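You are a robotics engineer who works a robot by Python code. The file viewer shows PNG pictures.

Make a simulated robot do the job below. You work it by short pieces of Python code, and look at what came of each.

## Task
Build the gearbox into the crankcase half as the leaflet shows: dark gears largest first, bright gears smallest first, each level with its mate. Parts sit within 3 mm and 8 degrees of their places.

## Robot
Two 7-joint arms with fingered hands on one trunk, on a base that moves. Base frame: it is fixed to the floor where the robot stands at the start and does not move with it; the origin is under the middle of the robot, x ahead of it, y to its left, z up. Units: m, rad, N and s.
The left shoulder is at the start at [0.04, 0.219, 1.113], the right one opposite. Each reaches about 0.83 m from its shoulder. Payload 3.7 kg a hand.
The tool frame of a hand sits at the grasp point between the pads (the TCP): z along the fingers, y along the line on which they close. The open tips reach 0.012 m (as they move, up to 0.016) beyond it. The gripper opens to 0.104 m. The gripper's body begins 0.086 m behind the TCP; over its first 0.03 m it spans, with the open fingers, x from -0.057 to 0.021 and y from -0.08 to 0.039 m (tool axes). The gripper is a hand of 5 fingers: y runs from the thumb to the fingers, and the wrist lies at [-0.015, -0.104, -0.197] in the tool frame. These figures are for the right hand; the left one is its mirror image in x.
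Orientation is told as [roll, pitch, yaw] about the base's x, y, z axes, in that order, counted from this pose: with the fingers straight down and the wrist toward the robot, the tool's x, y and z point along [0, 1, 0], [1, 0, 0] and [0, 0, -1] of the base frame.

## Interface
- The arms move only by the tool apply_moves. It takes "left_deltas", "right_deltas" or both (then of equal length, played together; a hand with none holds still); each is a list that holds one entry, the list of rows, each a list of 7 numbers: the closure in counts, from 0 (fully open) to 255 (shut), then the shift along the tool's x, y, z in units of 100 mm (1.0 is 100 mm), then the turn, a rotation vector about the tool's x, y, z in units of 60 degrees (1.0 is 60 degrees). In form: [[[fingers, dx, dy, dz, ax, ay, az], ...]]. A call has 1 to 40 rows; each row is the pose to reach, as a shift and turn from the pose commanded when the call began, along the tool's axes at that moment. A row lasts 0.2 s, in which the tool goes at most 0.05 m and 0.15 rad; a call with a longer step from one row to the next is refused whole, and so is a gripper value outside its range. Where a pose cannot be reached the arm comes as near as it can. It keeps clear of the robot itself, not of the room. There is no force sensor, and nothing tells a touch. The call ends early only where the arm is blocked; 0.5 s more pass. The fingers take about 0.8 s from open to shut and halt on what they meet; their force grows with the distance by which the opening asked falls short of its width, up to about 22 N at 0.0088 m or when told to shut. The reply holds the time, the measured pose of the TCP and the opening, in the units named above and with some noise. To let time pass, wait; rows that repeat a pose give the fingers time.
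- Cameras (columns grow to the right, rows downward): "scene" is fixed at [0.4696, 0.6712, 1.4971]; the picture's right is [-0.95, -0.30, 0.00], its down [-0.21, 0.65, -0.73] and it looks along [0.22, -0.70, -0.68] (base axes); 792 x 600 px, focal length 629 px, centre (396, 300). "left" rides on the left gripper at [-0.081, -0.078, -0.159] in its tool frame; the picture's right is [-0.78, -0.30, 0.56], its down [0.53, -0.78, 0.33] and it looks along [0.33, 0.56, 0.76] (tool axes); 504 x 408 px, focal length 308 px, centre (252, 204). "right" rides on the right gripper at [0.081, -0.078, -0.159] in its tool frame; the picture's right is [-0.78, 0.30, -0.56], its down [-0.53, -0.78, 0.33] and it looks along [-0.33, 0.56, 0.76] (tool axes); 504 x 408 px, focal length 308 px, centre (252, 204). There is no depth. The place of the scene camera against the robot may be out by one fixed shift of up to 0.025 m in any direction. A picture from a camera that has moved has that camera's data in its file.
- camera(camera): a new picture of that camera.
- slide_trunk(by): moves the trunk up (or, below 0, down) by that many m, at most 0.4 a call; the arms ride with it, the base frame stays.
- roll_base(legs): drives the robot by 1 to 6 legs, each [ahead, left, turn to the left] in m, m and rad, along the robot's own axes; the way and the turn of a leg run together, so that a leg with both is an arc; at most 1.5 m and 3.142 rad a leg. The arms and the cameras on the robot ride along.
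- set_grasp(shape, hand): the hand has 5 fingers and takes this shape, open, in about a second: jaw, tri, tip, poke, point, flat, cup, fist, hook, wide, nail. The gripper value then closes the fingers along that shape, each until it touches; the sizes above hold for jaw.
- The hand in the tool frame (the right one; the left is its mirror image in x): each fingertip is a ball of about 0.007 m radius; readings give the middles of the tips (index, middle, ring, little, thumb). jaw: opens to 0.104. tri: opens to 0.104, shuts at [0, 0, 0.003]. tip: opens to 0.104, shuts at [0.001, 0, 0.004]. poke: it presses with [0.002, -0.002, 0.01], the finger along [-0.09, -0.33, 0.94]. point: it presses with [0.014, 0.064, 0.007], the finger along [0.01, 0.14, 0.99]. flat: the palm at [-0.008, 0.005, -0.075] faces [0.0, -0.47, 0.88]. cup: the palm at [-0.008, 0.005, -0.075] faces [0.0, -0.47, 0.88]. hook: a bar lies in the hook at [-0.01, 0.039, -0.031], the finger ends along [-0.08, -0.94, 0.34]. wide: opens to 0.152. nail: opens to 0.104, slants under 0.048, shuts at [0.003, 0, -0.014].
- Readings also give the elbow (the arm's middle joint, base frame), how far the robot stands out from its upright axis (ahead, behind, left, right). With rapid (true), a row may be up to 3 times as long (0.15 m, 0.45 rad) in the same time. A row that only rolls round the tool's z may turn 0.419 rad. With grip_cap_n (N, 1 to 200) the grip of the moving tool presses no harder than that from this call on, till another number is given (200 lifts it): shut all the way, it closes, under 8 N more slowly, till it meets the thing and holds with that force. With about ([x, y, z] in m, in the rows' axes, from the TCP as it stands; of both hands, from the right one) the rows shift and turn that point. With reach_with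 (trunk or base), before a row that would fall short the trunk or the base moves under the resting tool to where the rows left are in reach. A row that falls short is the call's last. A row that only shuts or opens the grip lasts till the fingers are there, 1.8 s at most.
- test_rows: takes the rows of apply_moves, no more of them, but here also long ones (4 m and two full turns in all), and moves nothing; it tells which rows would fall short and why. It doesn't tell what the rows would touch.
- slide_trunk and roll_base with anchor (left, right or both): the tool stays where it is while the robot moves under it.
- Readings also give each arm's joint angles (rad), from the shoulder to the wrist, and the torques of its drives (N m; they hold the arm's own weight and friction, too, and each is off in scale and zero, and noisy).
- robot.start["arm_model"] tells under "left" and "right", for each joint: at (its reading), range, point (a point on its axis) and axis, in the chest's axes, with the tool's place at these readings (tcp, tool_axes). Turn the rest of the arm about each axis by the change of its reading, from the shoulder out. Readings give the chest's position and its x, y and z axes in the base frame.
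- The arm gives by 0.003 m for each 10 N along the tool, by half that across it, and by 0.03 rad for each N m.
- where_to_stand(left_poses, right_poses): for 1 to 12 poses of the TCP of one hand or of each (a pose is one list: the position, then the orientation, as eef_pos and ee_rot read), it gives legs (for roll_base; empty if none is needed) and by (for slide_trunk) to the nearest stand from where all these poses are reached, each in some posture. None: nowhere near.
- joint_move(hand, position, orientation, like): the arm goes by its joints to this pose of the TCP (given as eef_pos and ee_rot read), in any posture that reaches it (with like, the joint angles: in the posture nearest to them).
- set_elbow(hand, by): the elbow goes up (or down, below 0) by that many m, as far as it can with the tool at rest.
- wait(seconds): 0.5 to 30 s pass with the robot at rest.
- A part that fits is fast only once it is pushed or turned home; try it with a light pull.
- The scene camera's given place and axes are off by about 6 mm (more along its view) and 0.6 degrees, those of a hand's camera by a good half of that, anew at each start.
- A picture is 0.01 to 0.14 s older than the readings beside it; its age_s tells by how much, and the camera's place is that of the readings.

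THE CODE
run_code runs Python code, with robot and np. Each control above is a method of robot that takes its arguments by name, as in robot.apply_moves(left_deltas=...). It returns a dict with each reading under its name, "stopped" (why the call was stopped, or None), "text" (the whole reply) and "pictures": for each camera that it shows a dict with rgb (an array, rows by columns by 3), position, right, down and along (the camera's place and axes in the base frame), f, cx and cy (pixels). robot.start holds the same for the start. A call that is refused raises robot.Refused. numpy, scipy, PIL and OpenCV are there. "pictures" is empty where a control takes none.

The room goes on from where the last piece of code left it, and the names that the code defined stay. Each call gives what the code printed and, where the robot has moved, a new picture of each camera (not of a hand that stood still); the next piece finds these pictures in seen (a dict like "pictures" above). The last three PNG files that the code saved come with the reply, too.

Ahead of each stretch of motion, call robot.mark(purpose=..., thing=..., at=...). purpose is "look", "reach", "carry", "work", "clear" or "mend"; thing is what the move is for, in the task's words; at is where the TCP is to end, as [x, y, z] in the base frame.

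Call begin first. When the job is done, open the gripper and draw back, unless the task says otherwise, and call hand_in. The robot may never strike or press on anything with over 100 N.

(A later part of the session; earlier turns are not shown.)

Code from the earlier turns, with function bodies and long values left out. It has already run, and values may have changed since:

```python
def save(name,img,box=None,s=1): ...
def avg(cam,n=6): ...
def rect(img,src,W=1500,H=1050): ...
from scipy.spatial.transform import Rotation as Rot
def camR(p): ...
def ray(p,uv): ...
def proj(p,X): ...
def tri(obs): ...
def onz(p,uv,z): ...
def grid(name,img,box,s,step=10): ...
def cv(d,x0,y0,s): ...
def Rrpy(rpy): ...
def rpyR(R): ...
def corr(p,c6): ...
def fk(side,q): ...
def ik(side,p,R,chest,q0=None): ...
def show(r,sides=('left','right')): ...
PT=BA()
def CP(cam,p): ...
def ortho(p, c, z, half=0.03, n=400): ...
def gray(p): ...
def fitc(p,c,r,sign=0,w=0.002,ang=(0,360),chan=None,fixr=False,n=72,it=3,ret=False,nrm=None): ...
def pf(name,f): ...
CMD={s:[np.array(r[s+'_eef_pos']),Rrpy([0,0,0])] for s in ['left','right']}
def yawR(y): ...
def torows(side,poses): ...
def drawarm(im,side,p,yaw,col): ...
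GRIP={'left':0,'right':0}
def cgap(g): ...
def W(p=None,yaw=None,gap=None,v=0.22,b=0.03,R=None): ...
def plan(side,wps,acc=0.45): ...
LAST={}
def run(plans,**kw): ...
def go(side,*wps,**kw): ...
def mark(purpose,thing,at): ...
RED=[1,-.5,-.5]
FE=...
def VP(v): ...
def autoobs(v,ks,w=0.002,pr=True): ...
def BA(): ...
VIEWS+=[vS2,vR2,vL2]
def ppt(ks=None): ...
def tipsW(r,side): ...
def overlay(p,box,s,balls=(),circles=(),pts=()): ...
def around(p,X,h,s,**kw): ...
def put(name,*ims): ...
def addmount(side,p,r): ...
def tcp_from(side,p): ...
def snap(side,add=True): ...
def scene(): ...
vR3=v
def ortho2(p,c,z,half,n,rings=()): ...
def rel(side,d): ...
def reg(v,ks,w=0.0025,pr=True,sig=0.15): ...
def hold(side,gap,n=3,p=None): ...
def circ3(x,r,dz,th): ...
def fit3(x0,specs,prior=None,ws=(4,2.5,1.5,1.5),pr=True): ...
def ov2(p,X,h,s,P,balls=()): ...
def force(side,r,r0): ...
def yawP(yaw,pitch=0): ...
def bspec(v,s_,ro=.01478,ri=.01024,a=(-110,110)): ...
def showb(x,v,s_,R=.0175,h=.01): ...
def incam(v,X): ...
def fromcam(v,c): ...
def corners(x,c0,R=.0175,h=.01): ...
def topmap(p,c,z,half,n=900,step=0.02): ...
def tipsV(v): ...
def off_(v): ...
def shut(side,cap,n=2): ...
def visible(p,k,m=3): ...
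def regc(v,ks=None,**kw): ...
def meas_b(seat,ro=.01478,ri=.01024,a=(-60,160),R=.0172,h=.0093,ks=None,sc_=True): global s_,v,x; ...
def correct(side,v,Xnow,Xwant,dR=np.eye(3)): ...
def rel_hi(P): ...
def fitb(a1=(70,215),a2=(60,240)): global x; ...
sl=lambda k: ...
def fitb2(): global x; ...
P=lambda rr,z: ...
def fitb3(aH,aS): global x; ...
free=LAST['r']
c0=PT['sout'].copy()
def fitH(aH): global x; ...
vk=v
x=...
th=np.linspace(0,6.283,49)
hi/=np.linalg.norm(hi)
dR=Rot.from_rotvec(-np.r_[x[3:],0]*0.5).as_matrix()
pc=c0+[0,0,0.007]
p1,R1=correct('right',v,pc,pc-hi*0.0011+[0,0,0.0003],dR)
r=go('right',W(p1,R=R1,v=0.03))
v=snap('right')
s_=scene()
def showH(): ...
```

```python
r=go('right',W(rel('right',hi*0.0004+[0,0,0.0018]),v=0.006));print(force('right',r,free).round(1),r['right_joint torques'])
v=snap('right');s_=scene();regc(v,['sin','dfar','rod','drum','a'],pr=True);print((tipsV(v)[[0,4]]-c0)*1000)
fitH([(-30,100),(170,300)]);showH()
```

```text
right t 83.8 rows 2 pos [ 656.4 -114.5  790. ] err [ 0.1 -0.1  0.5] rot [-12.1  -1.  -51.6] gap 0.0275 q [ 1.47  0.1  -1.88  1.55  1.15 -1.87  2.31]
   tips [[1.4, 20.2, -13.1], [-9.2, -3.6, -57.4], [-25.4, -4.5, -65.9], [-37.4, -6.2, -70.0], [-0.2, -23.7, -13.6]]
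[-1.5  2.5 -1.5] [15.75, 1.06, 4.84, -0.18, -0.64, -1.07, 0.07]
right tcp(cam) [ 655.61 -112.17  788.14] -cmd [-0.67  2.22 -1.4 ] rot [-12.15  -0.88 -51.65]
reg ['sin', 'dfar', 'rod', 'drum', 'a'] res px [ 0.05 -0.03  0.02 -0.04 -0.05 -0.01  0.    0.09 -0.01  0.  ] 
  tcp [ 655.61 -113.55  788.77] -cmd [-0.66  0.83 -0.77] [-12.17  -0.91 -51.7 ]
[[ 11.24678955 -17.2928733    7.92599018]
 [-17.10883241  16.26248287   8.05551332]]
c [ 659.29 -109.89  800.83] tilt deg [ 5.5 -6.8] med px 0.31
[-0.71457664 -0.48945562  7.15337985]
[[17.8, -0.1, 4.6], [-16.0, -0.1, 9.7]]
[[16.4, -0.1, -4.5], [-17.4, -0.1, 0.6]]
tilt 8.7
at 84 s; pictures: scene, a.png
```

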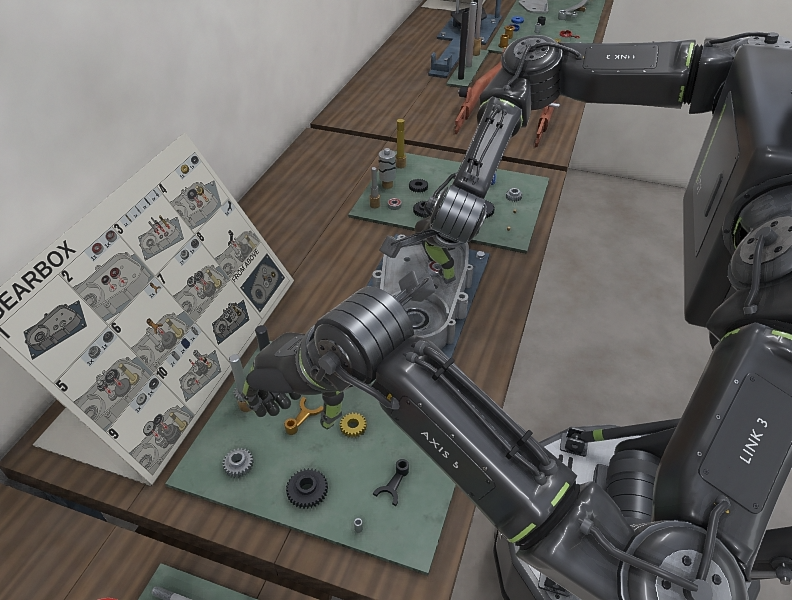

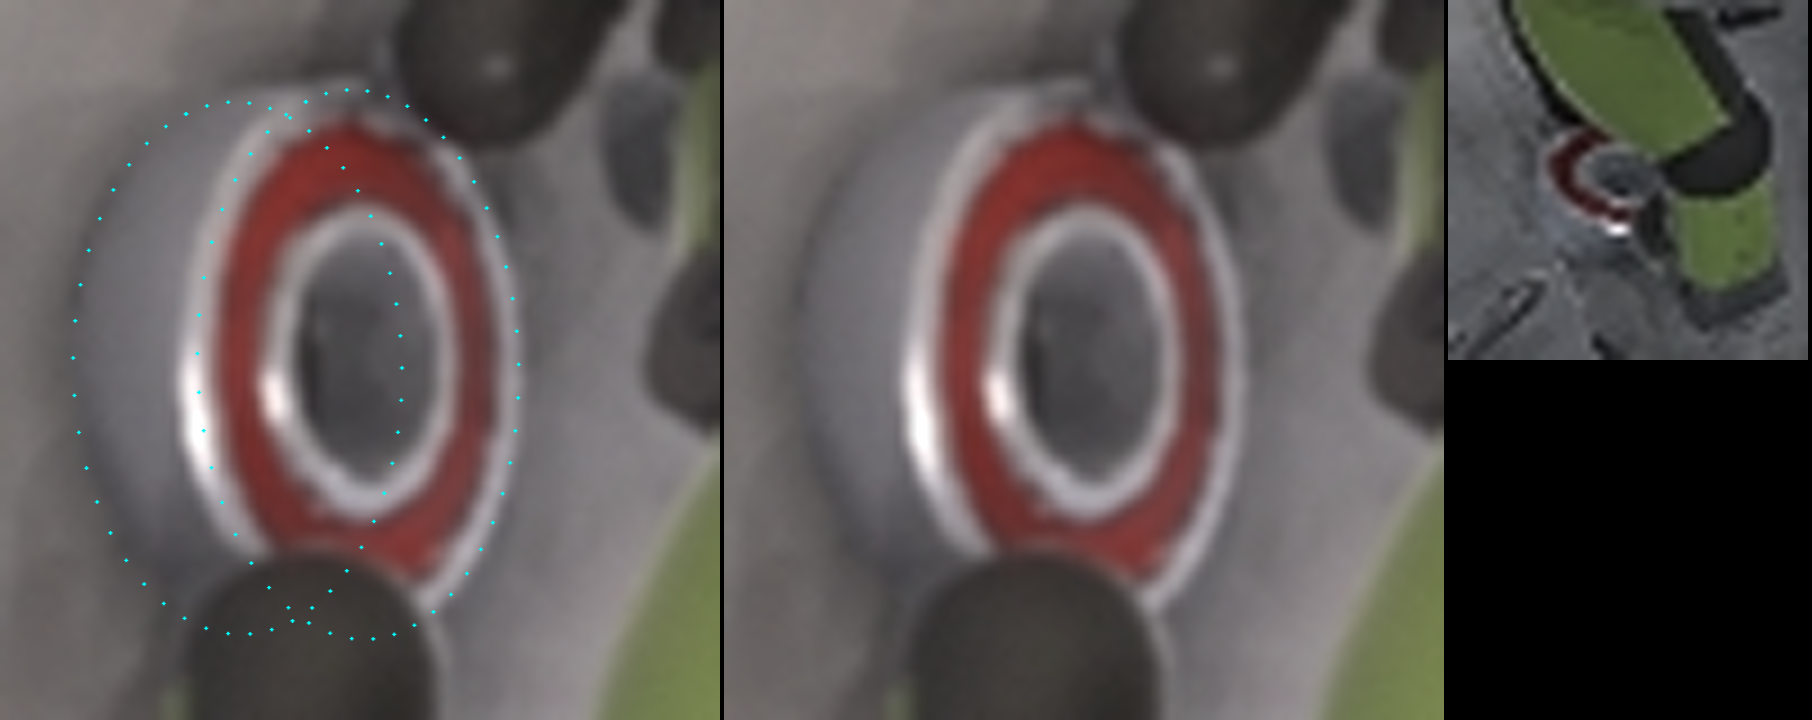

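```python
p1=rel('right',[0,0,0.002]);Rc=CMD['right'][1]
r=run({'right':[((p1+CMD['right'][0])/2,Rc,255),(p1,Rc,255),(p1,Rc,255)]});print(force('right',r,free).round(1),r['right_joint torques'])
v=snap('right');s_=scene();regc(v,['sin','dfar','rod','drum','a'],pr=True);print((tipsV(v)[[0,4]]-c0)*1000)
x[2]+=0.001;fitH([(-30,100),(170,300)]);showH()
```

```text
right t 84.9 rows 3 pos [ 656.6 -114.8  790.4] err [ 0.3 -0.4 -1.1] rot [-12.2  -0.9 -51.7] gap 0.028 q [ 1.48  0.1  -1.87  1.55  1.16 -1.87  2.31]
   tips [[2.6, 19.9, -13.8], [-9.7, -3.1, -56.3], [-23.7, -4.8, -62.7], [-36.2, -7.0, -68.1], [1.4, -24.6, -14.6]]
[-0.7  0.9 -0.5] [14.98, -0.05, 5.09, -0.01, -0.39, -0.68, 0.06]
right tcp(cam) [ 656.08 -113.59  791.84] -cmd [-0.19  0.79  0.3 ] rot [-12.16  -0.96 -51.75]
reg ['sin', 'dfar', 'rod', 'drum', 'a'] res px [ 0.06  0.01 -0.02  0.01 -0.01 -0.11 -0.   -0.04 -0.03  0.15] 
  tcp [ 656.13 -114.32  791.14] -cmd [-0.14  0.07 -0.4 ] [-12.16  -0.91 -51.78]
[[ 12.59674077 -17.0220072   10.72086368]
 [-15.73303125  17.32396574  11.04974032]]
c [ 660.27 -109.9   803.66] tilt deg [ 5.2 -6.9] med px 0.32
[ 0.26750036 -0.50472464  9.98683789]
[[17.0, 0.6, 7.4], [-16.8, 0.6, 12.6]]
[[15.6, 0.6, -1.7], [-18.2, 0.6, 3.5]]
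tilt 8.6
at 85 s; pictures: scene, a.png
```

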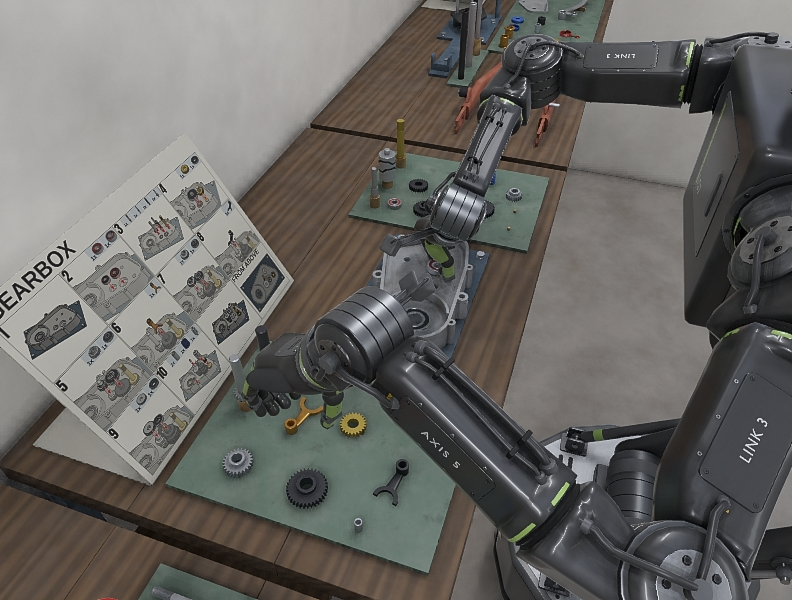

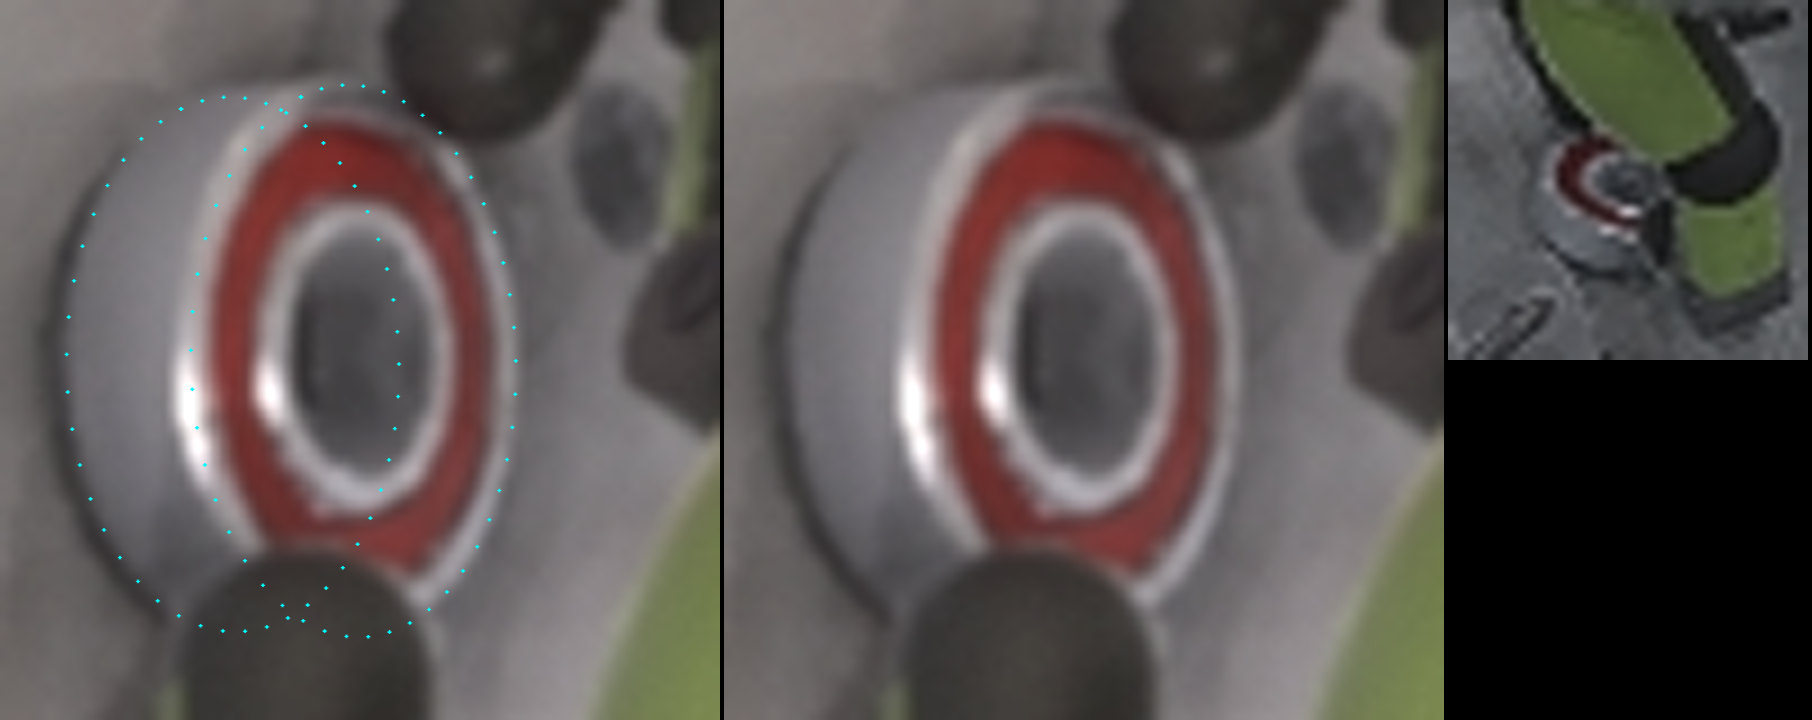

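```python
hi=np.array([-x[4],x[3],0]);hi/=np.linalg.norm(hi);a=np.arctan2(-hi[1],-hi[0])
low=circ3(x,.0171,-.0092,np.array([a]))[0];want=c0-hi*0.0173;want[2]=low[2]-0.0005
print((low-c0)*1000,(want-c0)*1000)
free=LAST['r'];cg=incam(v,x[:3])
pA,RA=correct('right',v,low,want);pB,RB=correct('right',v,low,want,Rot.from_rotvec(-np.r_[x[3:],0]).as_matrix())
r=go('right',W(pA,v=0.006,b=0.0002),W(pB,R=RB,v=0.03));print(force('right',r,free).round(1),r['right_joint torques'])
v=snap('right');s_=scene();regc(v,['sin','dfar','rod','drum','a'],pr=True);print((tipsV(v)[[0,4]]-c0)*1000,(fromcam(v,cg)-c0)*1000)
x=np.r_[c0+[0,0,.0075],0.01,-0.01];fitH([(-30,100),(170,300)]);showH()
```

```text
[-12.09897068  -9.89345217  -1.67387348] [-13.7788594  -10.4610245   -2.17387348]
right t 87.2 rows 10 pos [ 653.8 -114.1  791. ] err [-0.6  1.   1.4] rot [-20.9  -0.9 -51.7] gap 0.0276 q [ 1.52  0.01 -1.96  1.4   1.31 -1.87  2.2 ]
   tips [[2.6, 19.9, -13.8], [-9.4, -4.7, -53.9], [-24.7, -4.7, -62.1], [-35.8, -7.2, -68.1], [1.4, -24.6, -14.6]]
[ 1.5 -0.7 -0. ] [14.46, -1.17, 5.25, -0.29, 0.05, -0.63, 0.01]
right tcp(cam) [ 653.85 -113.25  790.99] -cmd [-0.55  1.85  1.38] rot [-20.92  -0.88 -51.62]
reg ['sin', 'dfar', 'rod', 'drum', 'a'] res px [-0.05  0.09  0.1  -0.01  0.01 -0.08  0.17  0.06 -0.44 -0.06] 
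  tcp [ 653.43 -114.59  790.28] -cmd [-0.98  0.51  0.66] [-20.85  -0.75 -51.64]
[[ 11.43185019 -16.11399605   8.83420803]
 [-16.85014129  18.26782702   9.42514001]] [-0.9796605   0.33289604  8.08671235]
c [ 659.75 -109.44  800.15] tilt deg [ 0.  -1.8] med px 0.36
[-0.2479935  -0.04715004  6.47357419]
[[17.3, 0.0, 5.9], [-16.8, 0.0, 7.0]]
[[17.0, 0.0, -3.3], [-17.1, 0.0, -2.2]]
tilt 1.8
at 87 s; pictures: scene, right, a.png
```

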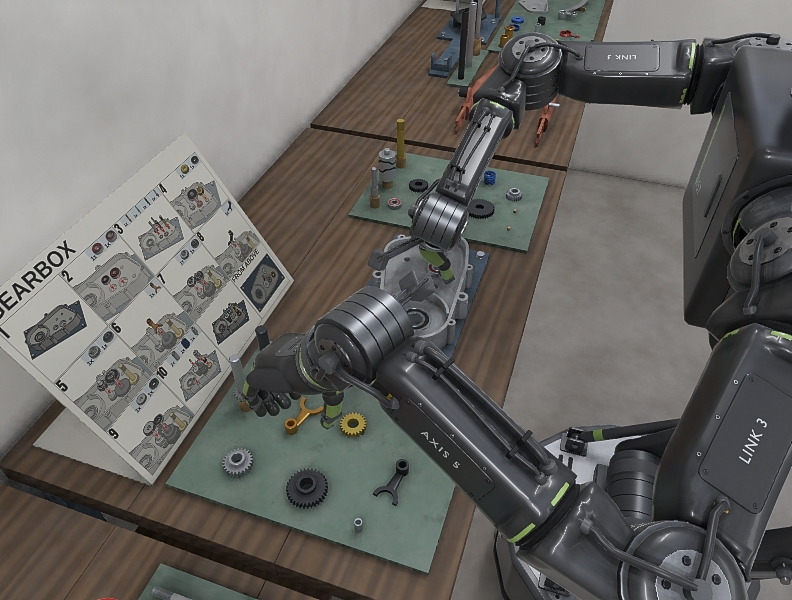

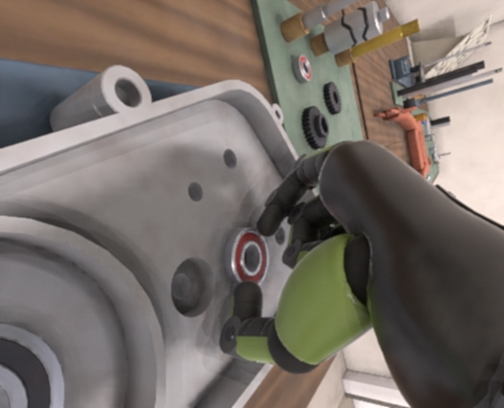

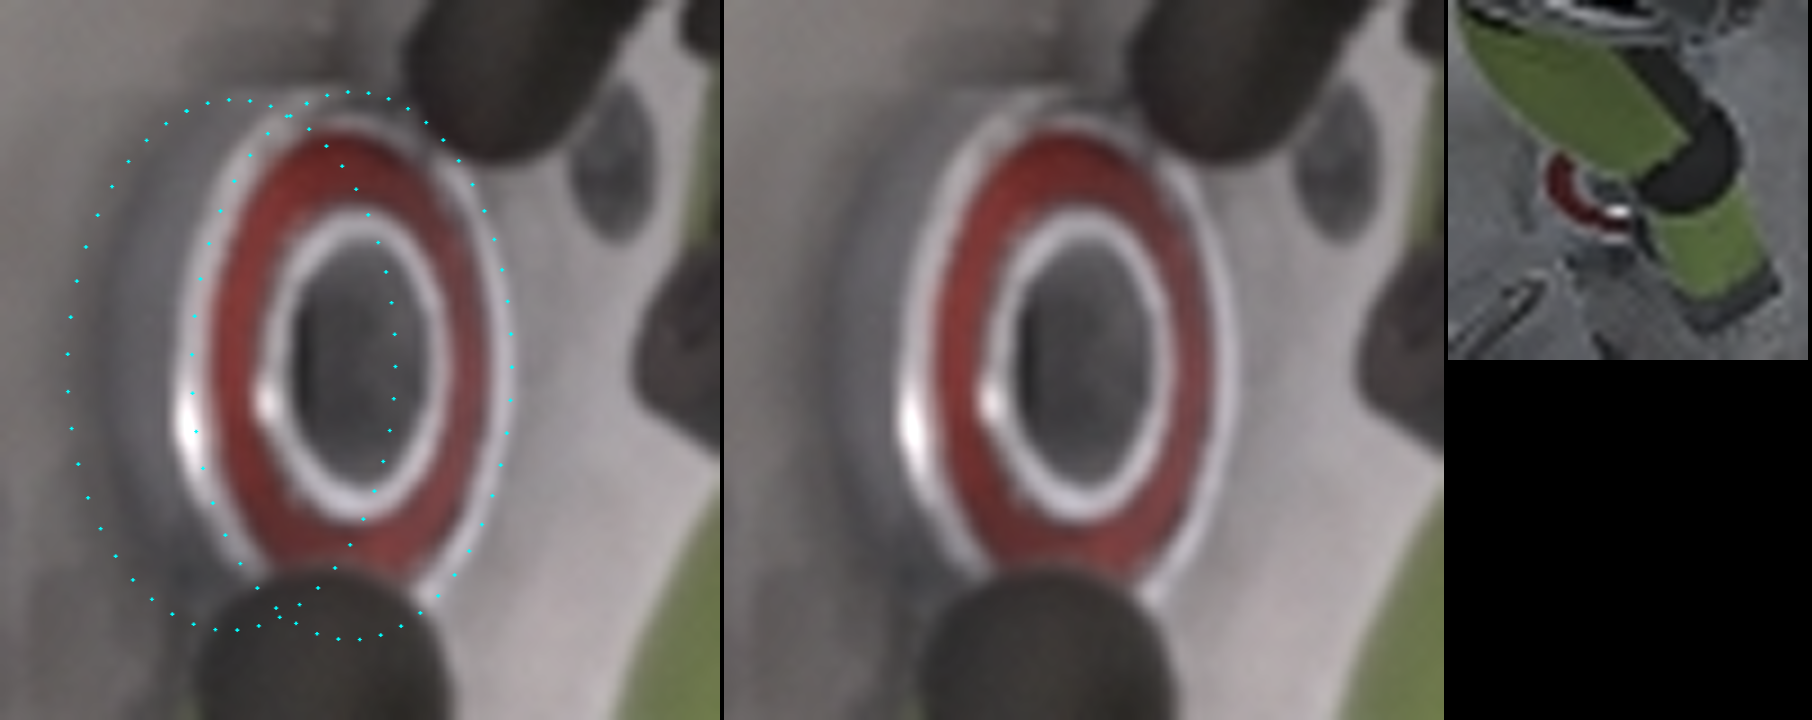

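```python
p0=CMD['right'][0];Rc=CMD['right'][1];d=hi*0.0005+[0,0,-0.0045]
mark('carry','large bearing',p0+d)
r=run({'right':[(p0+d*k,Rc,255) for k in (.33,.66,1,1)]});print(force('right',r,free).round(1),r['right_joint torques'])
v=snap('right');s_=scene();regc(v,['sin','dfar','rod','drum','a'],pr=True);print((tipsV(v)[[0,4]]-c0)*1000)
x[2]-=0.003;fitH([(-30,100),(170,300)]);showH()
```

```text
right t 88.4 rows 4 pos [ 653.8 -115.   786.2] err [-1.  -0.2  1.1] rot [-20.7  -0.9 -51.7] gap 0.0279 q [ 1.52  0.   -1.96  1.39  1.3  -1.86  2.19]
   tips [[2.8, 19.7, -13.3], [-9.4, -4.7, -53.9], [-25.0, -5.2, -60.6], [-36.0, -7.5, -67.2], [0.3, -23.4, -14.0]]
[-0.9  0.7  2.9] [14.57, -0.02, 4.24, -0.8, -0.37, -0.43, 0.02]
right tcp(cam) [ 655.1  -113.86  786.5 ] -cmd [0.29 0.94 1.38] rot [-20.78  -0.92 -51.51]
reg ['sin', 'dfar', 'rod', 'drum', 'a'] res px [-0.07  0.01  0.07 -0.03  0.01  0.    0.14  0.13 -0.18 -0.09] 
  tcp [ 654.36 -114.56  786.32] -cmd [-0.44  0.23  1.2 ] [-20.75  -0.86 -51.6 ]
[[ 12.22807322 -15.91786225   4.38376534]
 [-16.19143313  16.57654062   5.27564067]]
c [ 660.27 -109.42  796.01] tilt deg [-3.3  1.5] med px 0.32
[ 0.26736991 -0.02080793  2.33646541]
[[17.2, -0.3, 1.3], [-17.0, -0.3, 3.4]]
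[[16.6, -0.3, -7.9], [-17.6, -0.3, -5.8]]
tilt 3.6
at 88 s; pictures: scene, right, a.png
```

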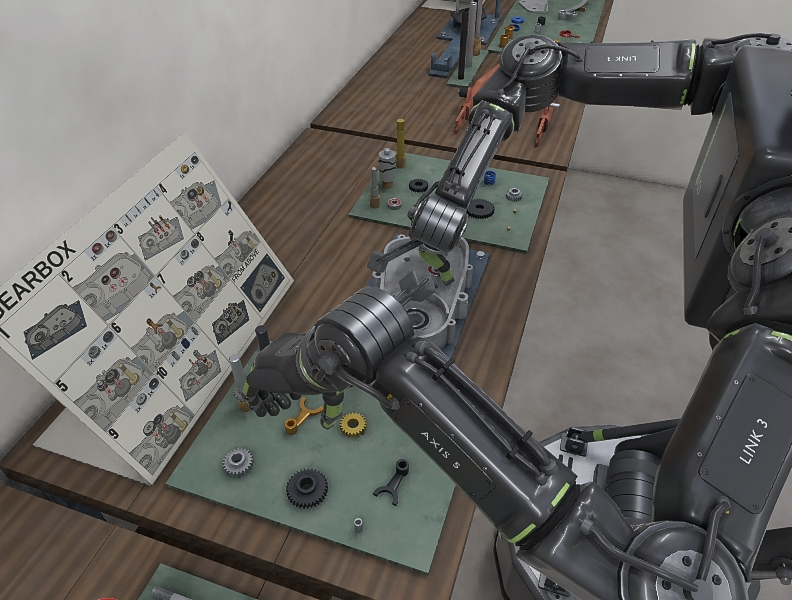

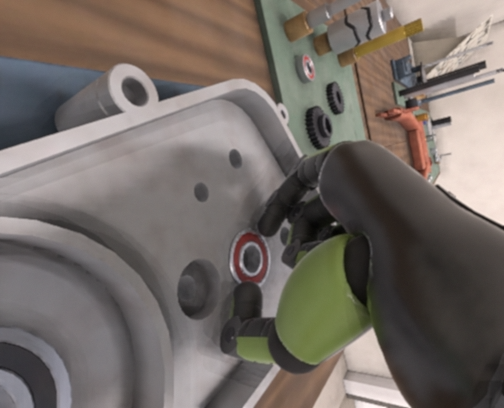

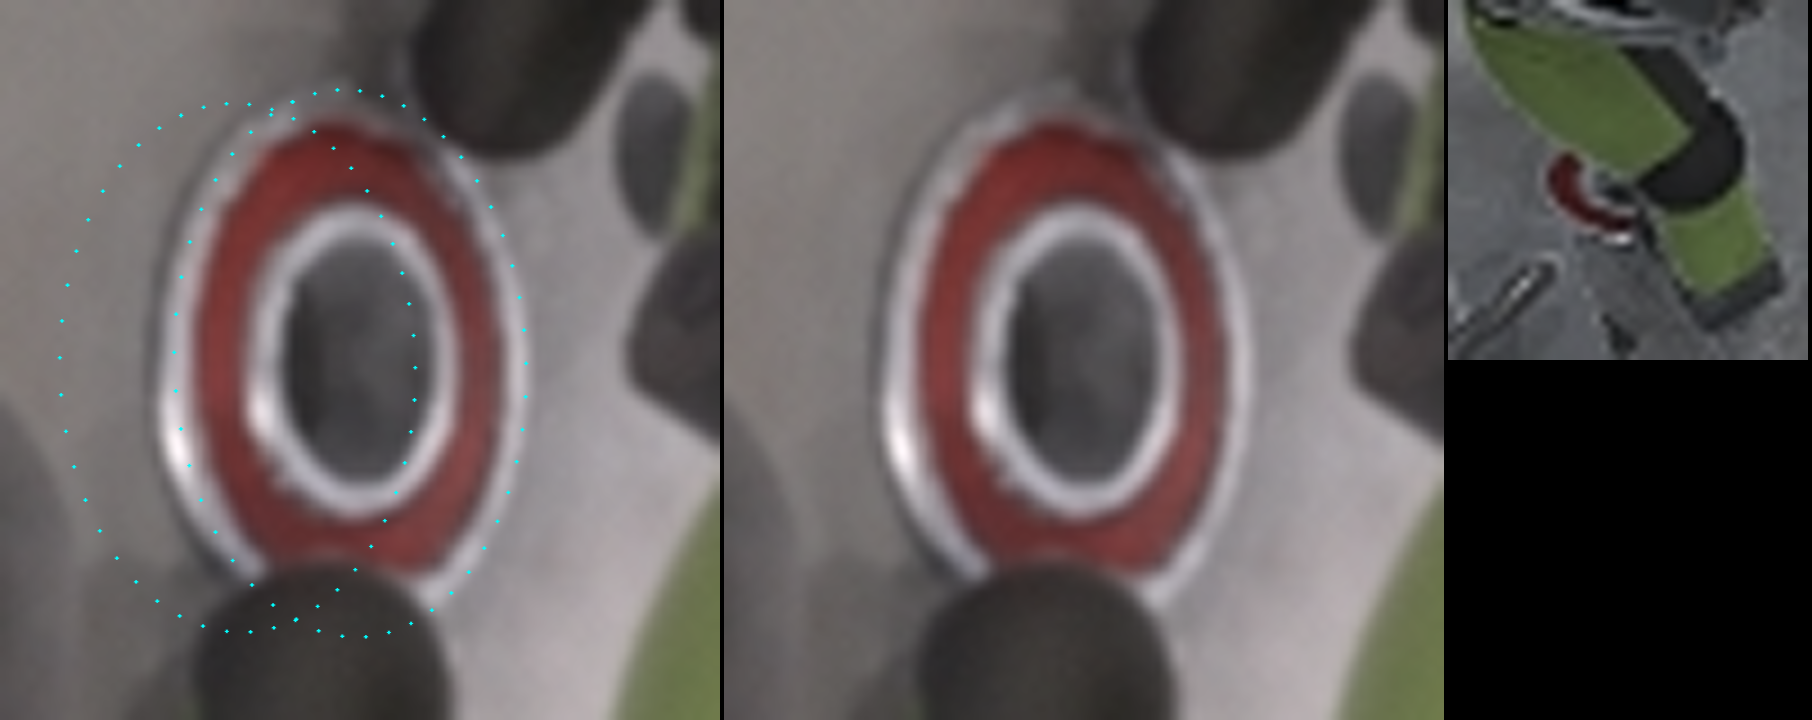

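```python
p0=CMD['right'][0];Rc=CMD['right'][1]
mark('clear','large bearing',c0+[0,0,0.02])
pl=[(p0+[0,0,0.001],Rc,cgap(0.040))]*2
CMD_=[p0,Rc];CMD['right']=[pl[-1][0],Rc];GRIP['right']=pl[-1][2]
pl+=plan('right',[W(p0+[0,0,0.026],v=0.05,b=0.006),W(c0+[0,0,0.022],R=yawP(-15,0),v=0.22)]);CMD['right']=CMD_
r=run({'right':pl});free=r
v=snap('right');s_=scene();regc(v,['sin','dfar','rod','drum','dnear','c'],pr=True);VIEWS.append(v)
x=np.r_[c0+[0,0,.001],0.0,0.0];fitH([(0,360)]);showH()
```

```text
right t 91.7 rows 12 pos [ 660.9 -107.3  815.9] err [0.9 2.1 0.2] rot [ -0.2   0.1 -15. ] gap 0.0401 q [ 1.67  0.33 -2.02  1.97  0.88 -1.42  2.08]
   tips [[0.5, 27.0, -13.3], [-9.7, -4.3, -47.0], [-25.0, -6.1, -55.4], [-35.8, -8.5, -61.5], [1.5, -28.2, -15.4]]
right tcp(cam) [ 660.79 -107.71  816.28] -cmd [0.78 1.69 0.61] rot [ -0.21   0.05 -15.09]
reg ['sin', 'dfar', 'rod', 'drum', 'dnear', 'c'] res px [-0.19  0.1   0.12 -0.04 -0.07  0.05 -0.01  0.18 -0.12  0.01  0.68 -0.33] 
  tcp [ 661.   -108.06  816.55] -cmd [1.   1.34 0.88] [ -0.3    0.17 -15.  ]
c [ 660.16 -109.42  793.15] tilt deg [0.7 0.3] med px 0.15
[ 0.15392905 -0.02164754 -0.52740867]
[[17.2, 0.1, -0.8], [-17.0, 0.1, -0.3]]
[[17.1, 0.1, -10.0], [-17.1, 0.1, -9.5]]
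tilt 0.8
at 92 s; pictures: scene, right, a.png
```

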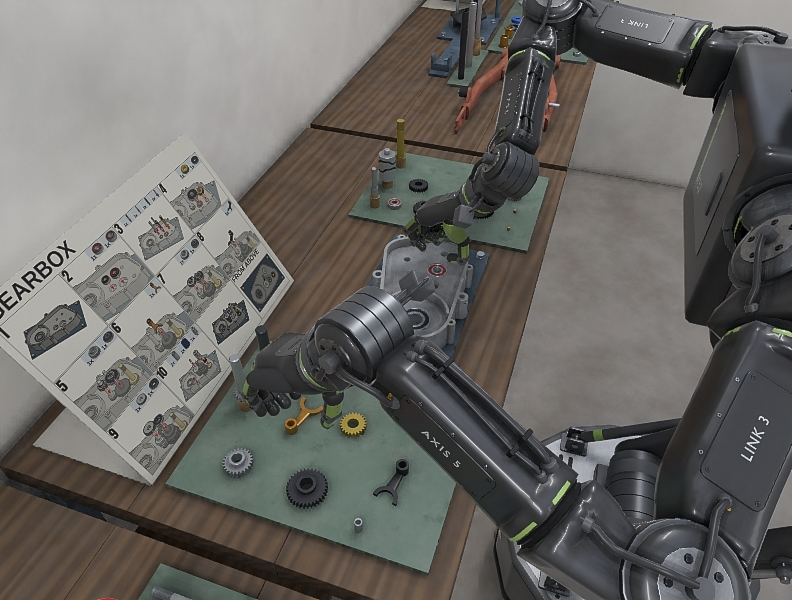

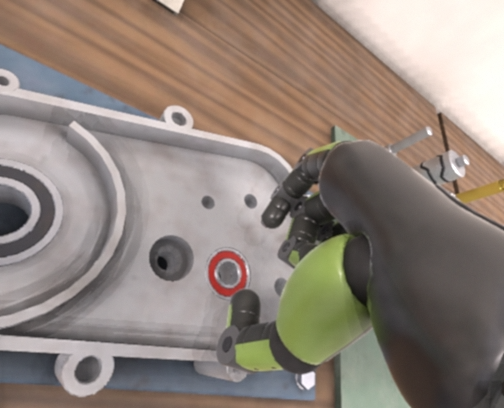

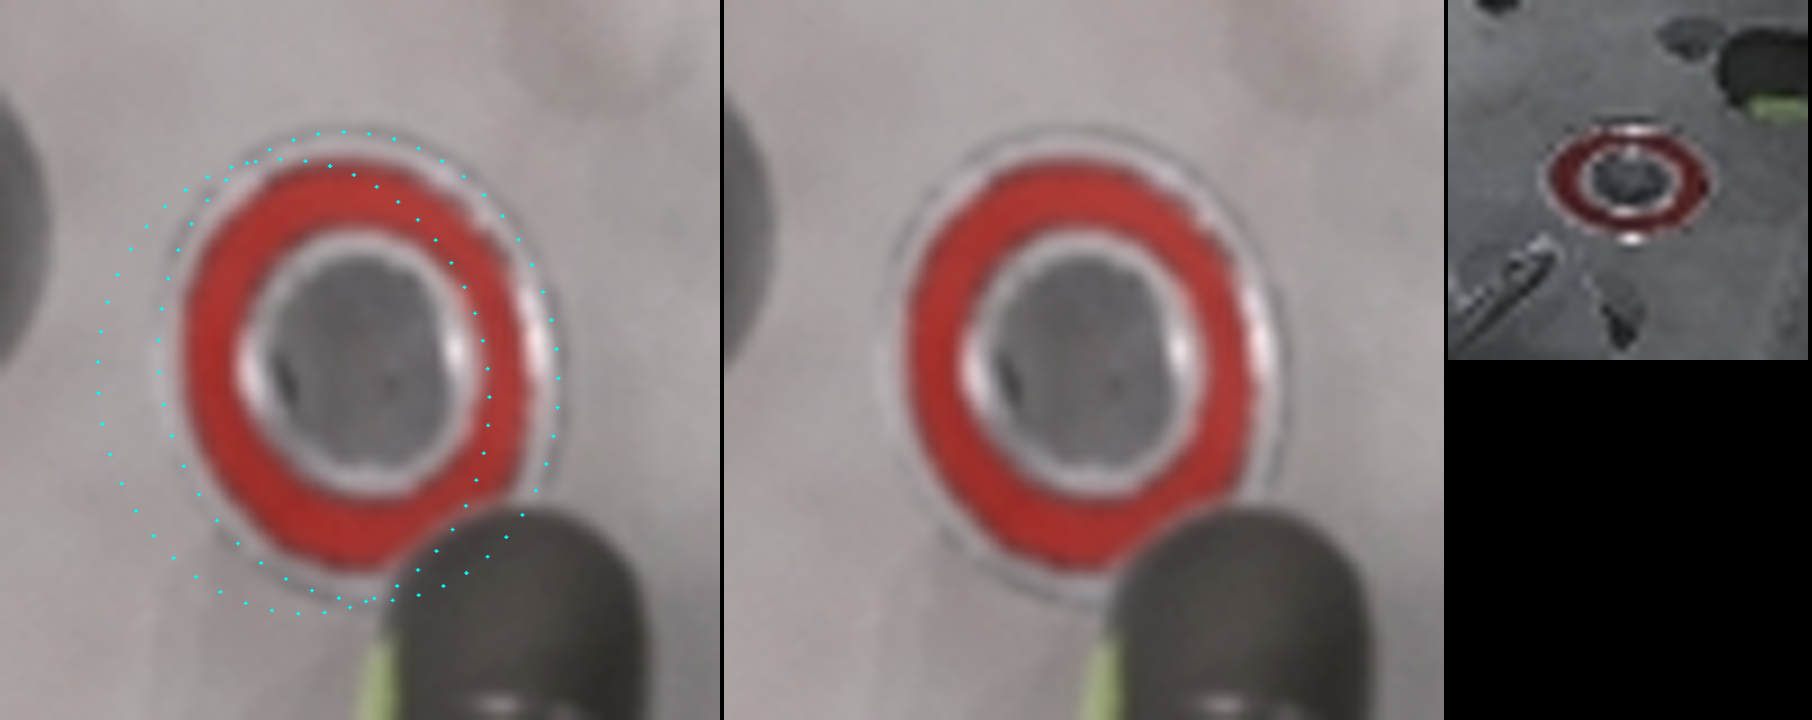

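```python
v['obs'].pop('c',None)
ppt(['b_small','rodtop','drumtop','D3','D4','mR1'])
bs=PT['b_small'].copy();Rm=yawP(-88,0);midn=np.array([0.0017,-0.0014,0])
tg=bs-Rm@midn-np.array([0.0005,0.0008,0])+[0,0,-0.0138]
mark('reach','small bearing',tg)
wps=[W((0.70,-0.18,0.875),R=yawP(-45),v=0.25,b=0.05),W(tg+[-0.012,0,0.10],R=Rm,gap=0.039,v=0.25,b=0.04),W(tg+[0,0,0.045],v=0.1,b=0.02),W(tg+[0,0,0.024],v=0.08)]
pl=plan('right',wps);print(robot.test_rows(right_deltas=[torows('right',pl)])['text'])
r=run({'right':pl});free=r
v=snap('right');s_=scene()
put('a.png',overlay(VP(v),(0,0,504,408),2,circles=[(PT[k],FE[k][0]) for k in ['b_small','D3','D4','D1']]),around(VP(s_),bs+[0,0,.03],60,6))
```

```text
b_small [ 798.6 -298.4  780.7]; rodtop [ 836.  -288.2  856.8]; drumtop [ 834.2 -362.8  856.8]; D3 [ 735.5 -300.1  787.3]; D4 [ 771.5 -377.2  780.6]; mR1 [ 877.4 -244.6  771.1]
every row is in reach
right fingertips at the last pose, as now bent (base frame): [[0.799, -0.328, 0.804], [0.787, -0.297, 0.838], [0.771, -0.295, 0.847], [0.76, -0.294, 0.853], [0.797, -0.273, 0.806]]
right t 95.2 rows 15 pos [ 798.1 -299.   793. ] err [1.6 1.7 2.1] rot [  0.1   0.  -88.1] gap 0.0381 q [ 1.53  0.32 -1.96  1.04  1.26 -1.63  2.31]
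   tips [[0.5, 27.0, -13.3], [-9.7, -4.3, -47.0], [-25.0, -6.1, -55.4], [-35.8, -8.5, -61.5], [0.1, -26.6, -15.8]]
right tcp(cam) [ 799.01 -297.12  792.14] -cmd [2.54 3.56 1.21] rot [-6.000e-02  8.000e-02 -8.808e+01]
at 95 s; pictures: scene, right, a.png
```

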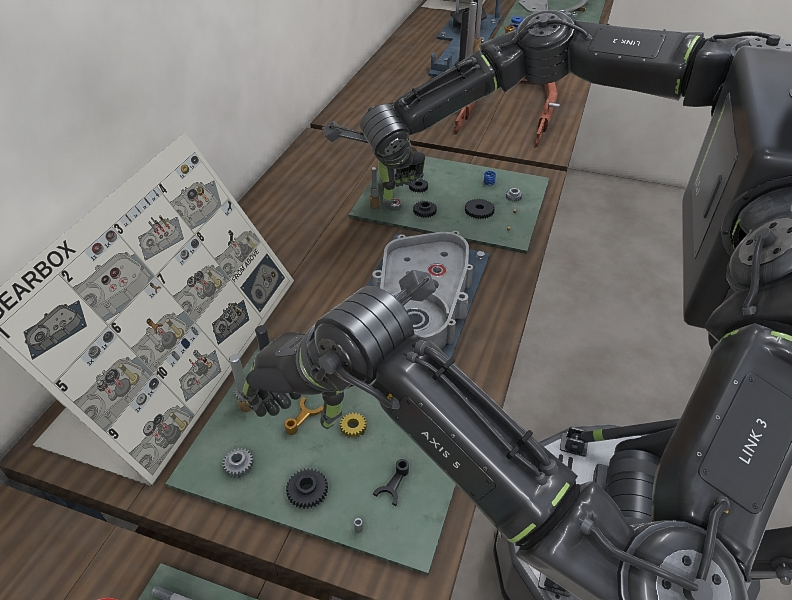

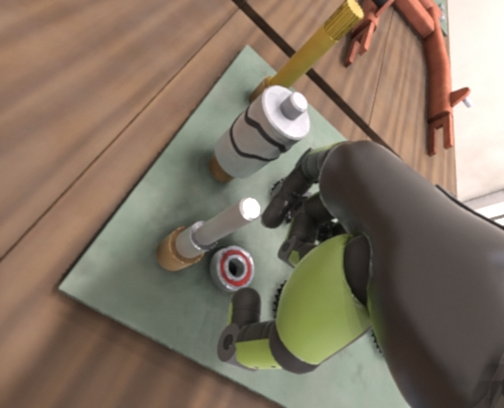

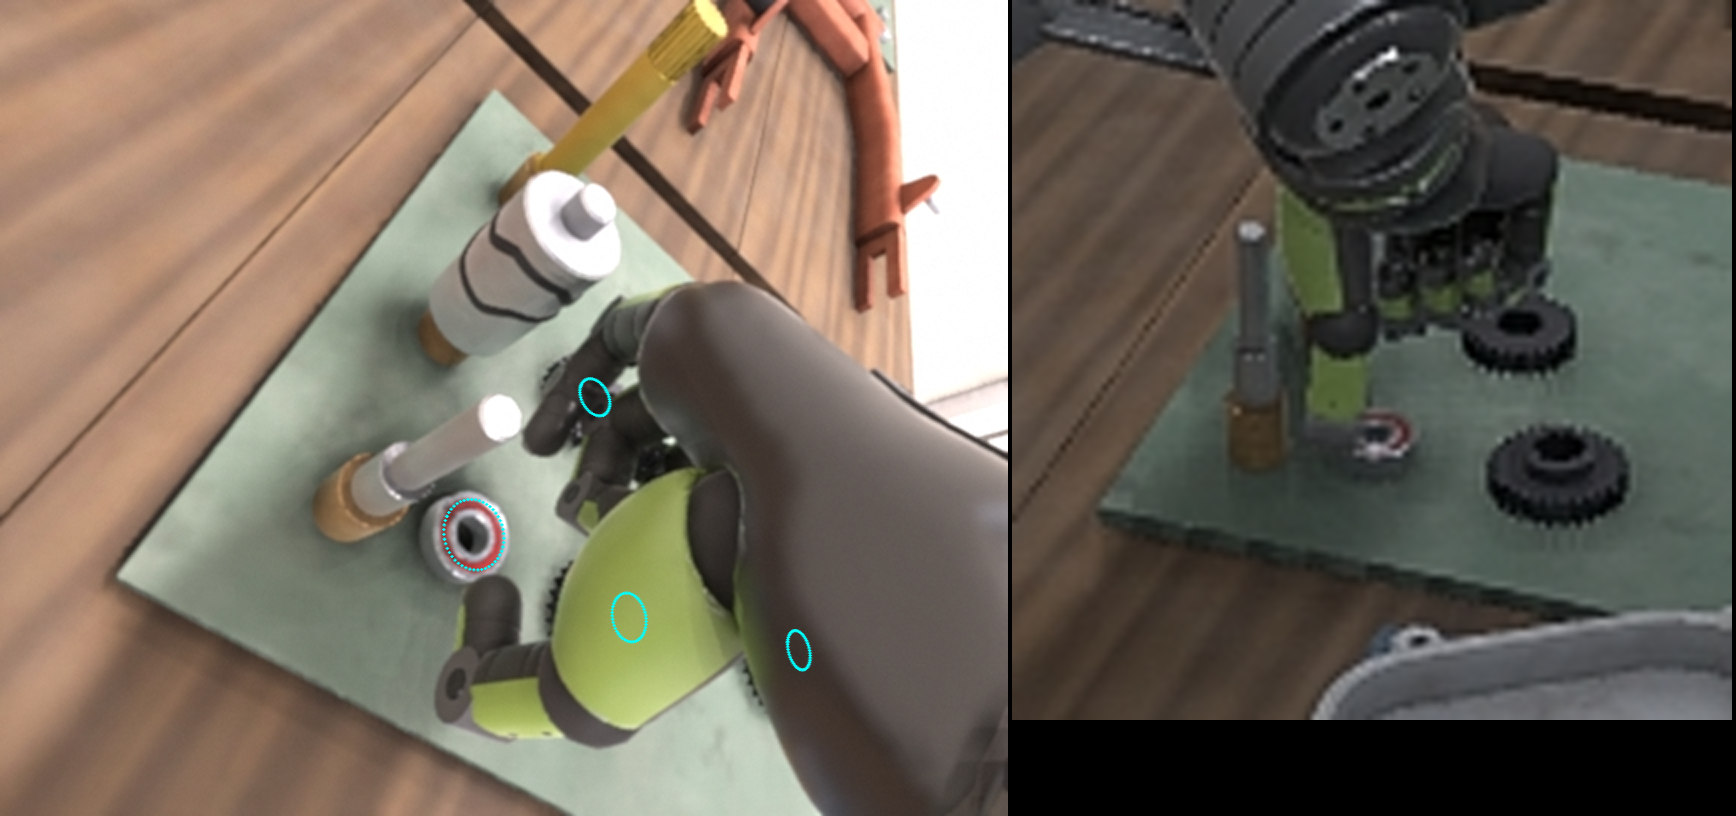

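```python
v['obs'].update(cv(dict(mR1=(117,577),rodtop=(499,417),drumtop=(596,203),kicktop=(709,18)),0,0,2));autoobs(v,['b_small'],0.003);VIEWS.append(v)
BA();ppt(['b_small','rodtop','drumtop','kicktop','mR1','sin','sout'])
def upd(v): v['t2'],v['R2']=tcp_from(v['cam'],corr(v['p'],v['dp']))
upd(v);bs=PT['b_small'].copy();print(off_(v)*1000,v['R2'].T@(bs-v['t2'])*1000)
pf('ro',fitc(VP(vR3),bs,.0113,-1,.001,chan=RED));pf('ri',fitc(VP(vR3),bs,.0082,1,.001,chan=RED));pf('ro',fitc(VP(v),bs,.0113,-1,.001,chan=RED));pf('ri',fitc(VP(v),bs,.0082,1,.001,chan=RED))
midn=np.array([0.0012,-0.0008,0])
tg=bs-Rm@midn+[0,0,-0.0138]-off_(v)
r=go('right',W(tg+[0,0,0.012],v=0.04,b=0.004),W(tg,v=0.025));print(force('right',r,free).round(1))
v=snap('right');s_=scene();reg(v,['b_small']);print((tipsV(v)[[0,4]]-bs)*1000)
put('a.png',around(VP(v),bs,70,5,circles=[(bs,.0137),(bs-[0,0,.0092],.0137)]),around(VP(s_),bs+[0,0,.01],30,10))
```

```text
b_small [0.66 0.77] d=22.6 e=0.09;
rms 0.49 {'scene': [-10.3, 13.0, -18.2, -4.9, -6.8, -0.9], 'left': [-1.6, -3.9, -0.6, 3.6, 0.8, 0.9], 'right': [2.3, -0.7, 4.6, -1.6, -3.8, 0.2]}
dp rms [0.37 0.29 0.38 0.74 0.91 0.65]
b_small [ 798.8 -298.4  781.1]; rodtop [ 837.2 -288.2  856.5]; drumtop [ 835.6 -363.4  856.5]; kicktop [ 833.4 -447.7  877.7]; mR1 [ 877.5 -244.4  771.4]; sin [661.1 -69.5 794. ]; sout [ 660.2 -109.4  793.9]
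[2.21383006 3.15632396 1.52106347] [ 0.12251771  0.88433645 11.3275797 ]
ro [ 798.79 -298.37  781.12] d=22.81 e=0.08
ri [ 798.69 -298.3   781.12] d=16.97 e=0.11
ro [ 798.82 -298.4   781.12] d=22.65 e=0.08
ri [ 798.97 -298.38  781.12] d=17.51 e=0.04
right t 96.6 rows 5 pos [ 795.5 -301.1  766.4] err [0.1 1.3 0.6] rot [  0.1   0.  -88.1] gap 0.0381 q [ 1.48  0.3  -1.96  1.01  1.23 -1.59  2.32]
   tips [[0.5, 27.0, -13.3], [-9.7, -4.3, -47.0], [-25.0, -6.1, -55.4], [-35.8, -8.5, -61.5], [0.1, -26.6, -15.8]]
[ 0.7  0.3 -0.3]
right tcp(cam) [ 795.87 -299.43  766.88] -cmd [0.43 2.97 1.08] rot [-6.000e-02  1.100e-01 -8.796e+01]
reg ['b_small'] res px [-0.03  0.  ] 
  tcp [ 796.88 -298.88  766.08] -cmd [1.44 3.52 0.28] [ 3.000e-02  1.700e-01 -8.794e+01]
[[ -0.48392175 -27.47725185  -1.82449213]
 [ -2.80717429  26.06624927   0.83370009]]
at 97 s; pictures: scene, right, a.png
```

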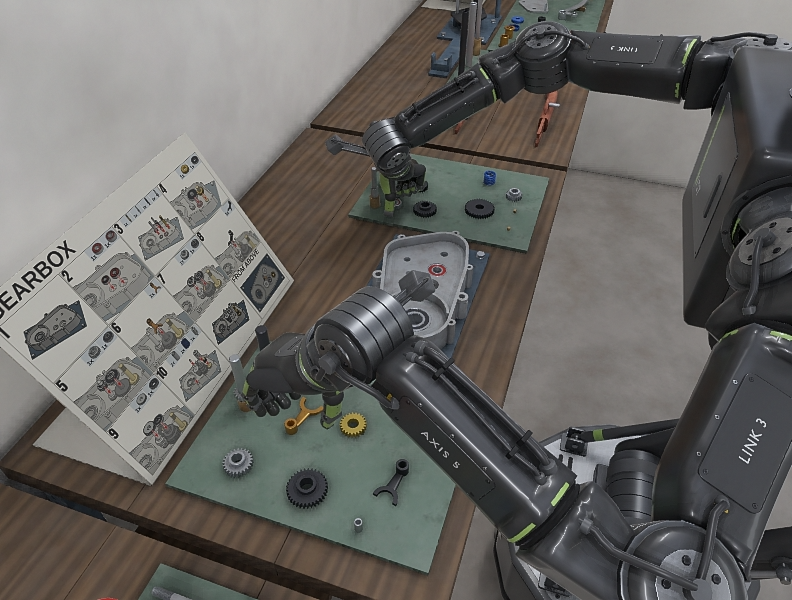

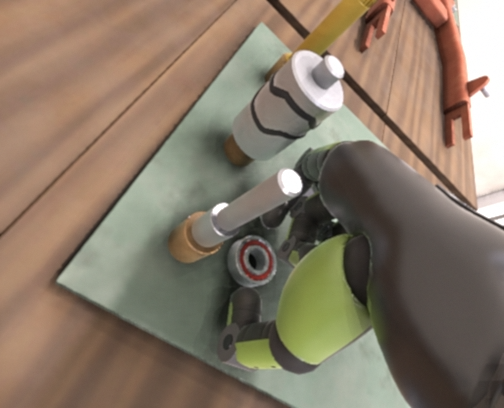

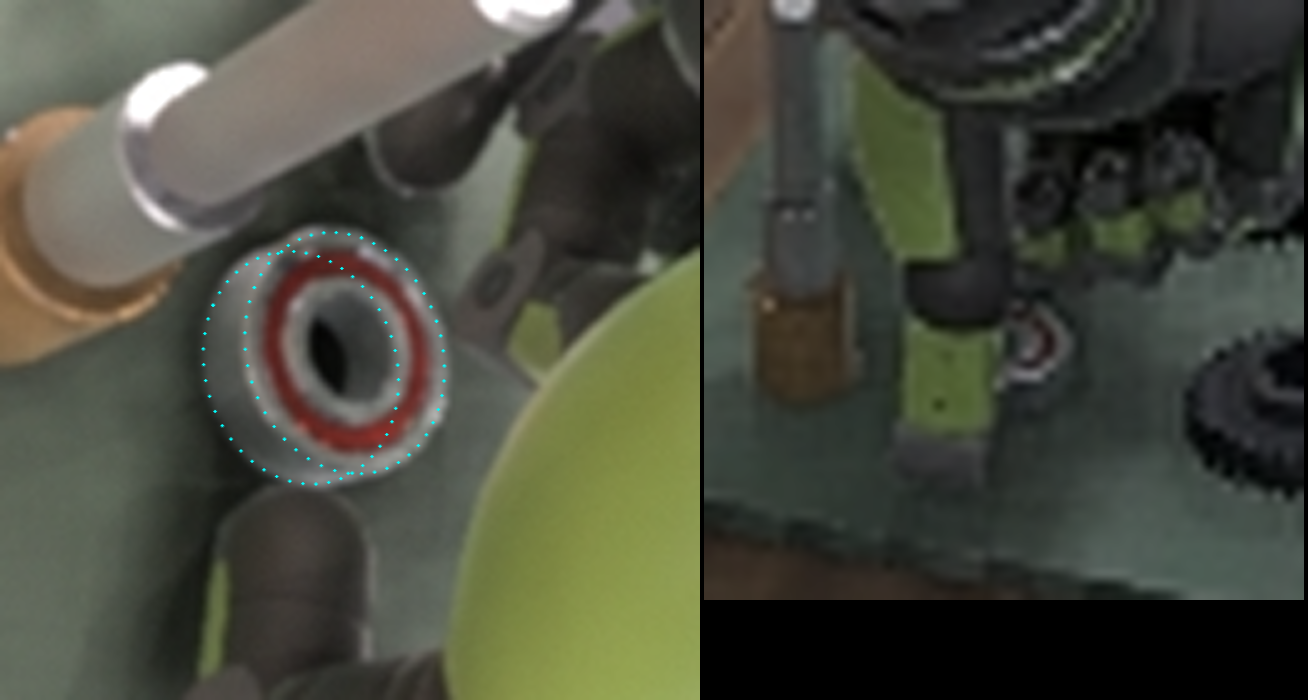

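```python
p1=rel('right',[0.0008,0,0]);Rc=CMD['right'][1]
r=run({'right':[(p1,Rc,GRIP['right']),(p1,Rc,255)]},grip_cap_n=6);print(force('right',r,free).round(1))
vprev=v;v=snap('right');s_=scene()
RO,RI=.01138,.0086
v['dp']=np.zeros(6);upd(v)
def fitS(x0,aH,prior,ws=(4,2.5,1.5,1.5)): return fit3(x0,[(VP(v),RO,0,-1,RED,aH),(VP(v),RI,0,1,RED,aH)],prior=prior,ws=ws)
x=fitS(np.r_[bs,0,0],(0,360),[.003,.003,.0002,.3,.3]);print((x[:3]-bs)*1000,v['R2'].T@(x[:3]-v['t2'])*1000)
def showS(R=.0137,h=.0092): put('a.png',ov2(VP(v),x[:3],40,9,np.vstack([circ3(x,R,0.0005,th),circ3(x,R,-h,th)])),around(VP(v),x[:3],40,9),around(VP(s_),x[:3],20,9))
showS()
```

```text
right t 98.2 rows 2 pos [ 797.  -301.7  766.6] err [0.8 0.7 0.8] rot [  0.1   0.  -88.1] gap 0.023 q [ 1.48  0.31 -1.96  1.    1.23 -1.59  2.31]
   tips [[2.6, 17.7, -14.1], [-9.0, -4.7, -51.4], [-24.8, -6.5, -59.7], [-36.2, -7.5, -65.9], [2.4, -20.2, -15.2]]
[0.3 0.5 1. ]
right tcp(cam) [ 797.44 -299.8   766.02] -cmd [1.2  2.6  0.21] rot [ -0.12   0.17 -87.98]
c [ 799.6  -300.22  781.08] tilt deg [0.9 1.5] med px 0.37
[ 0.77279002 -1.81402443 -0.04783223] [  2.10828196   0.45297288 -15.06464659]
at 98 s; pictures: scene, right, a.png
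```

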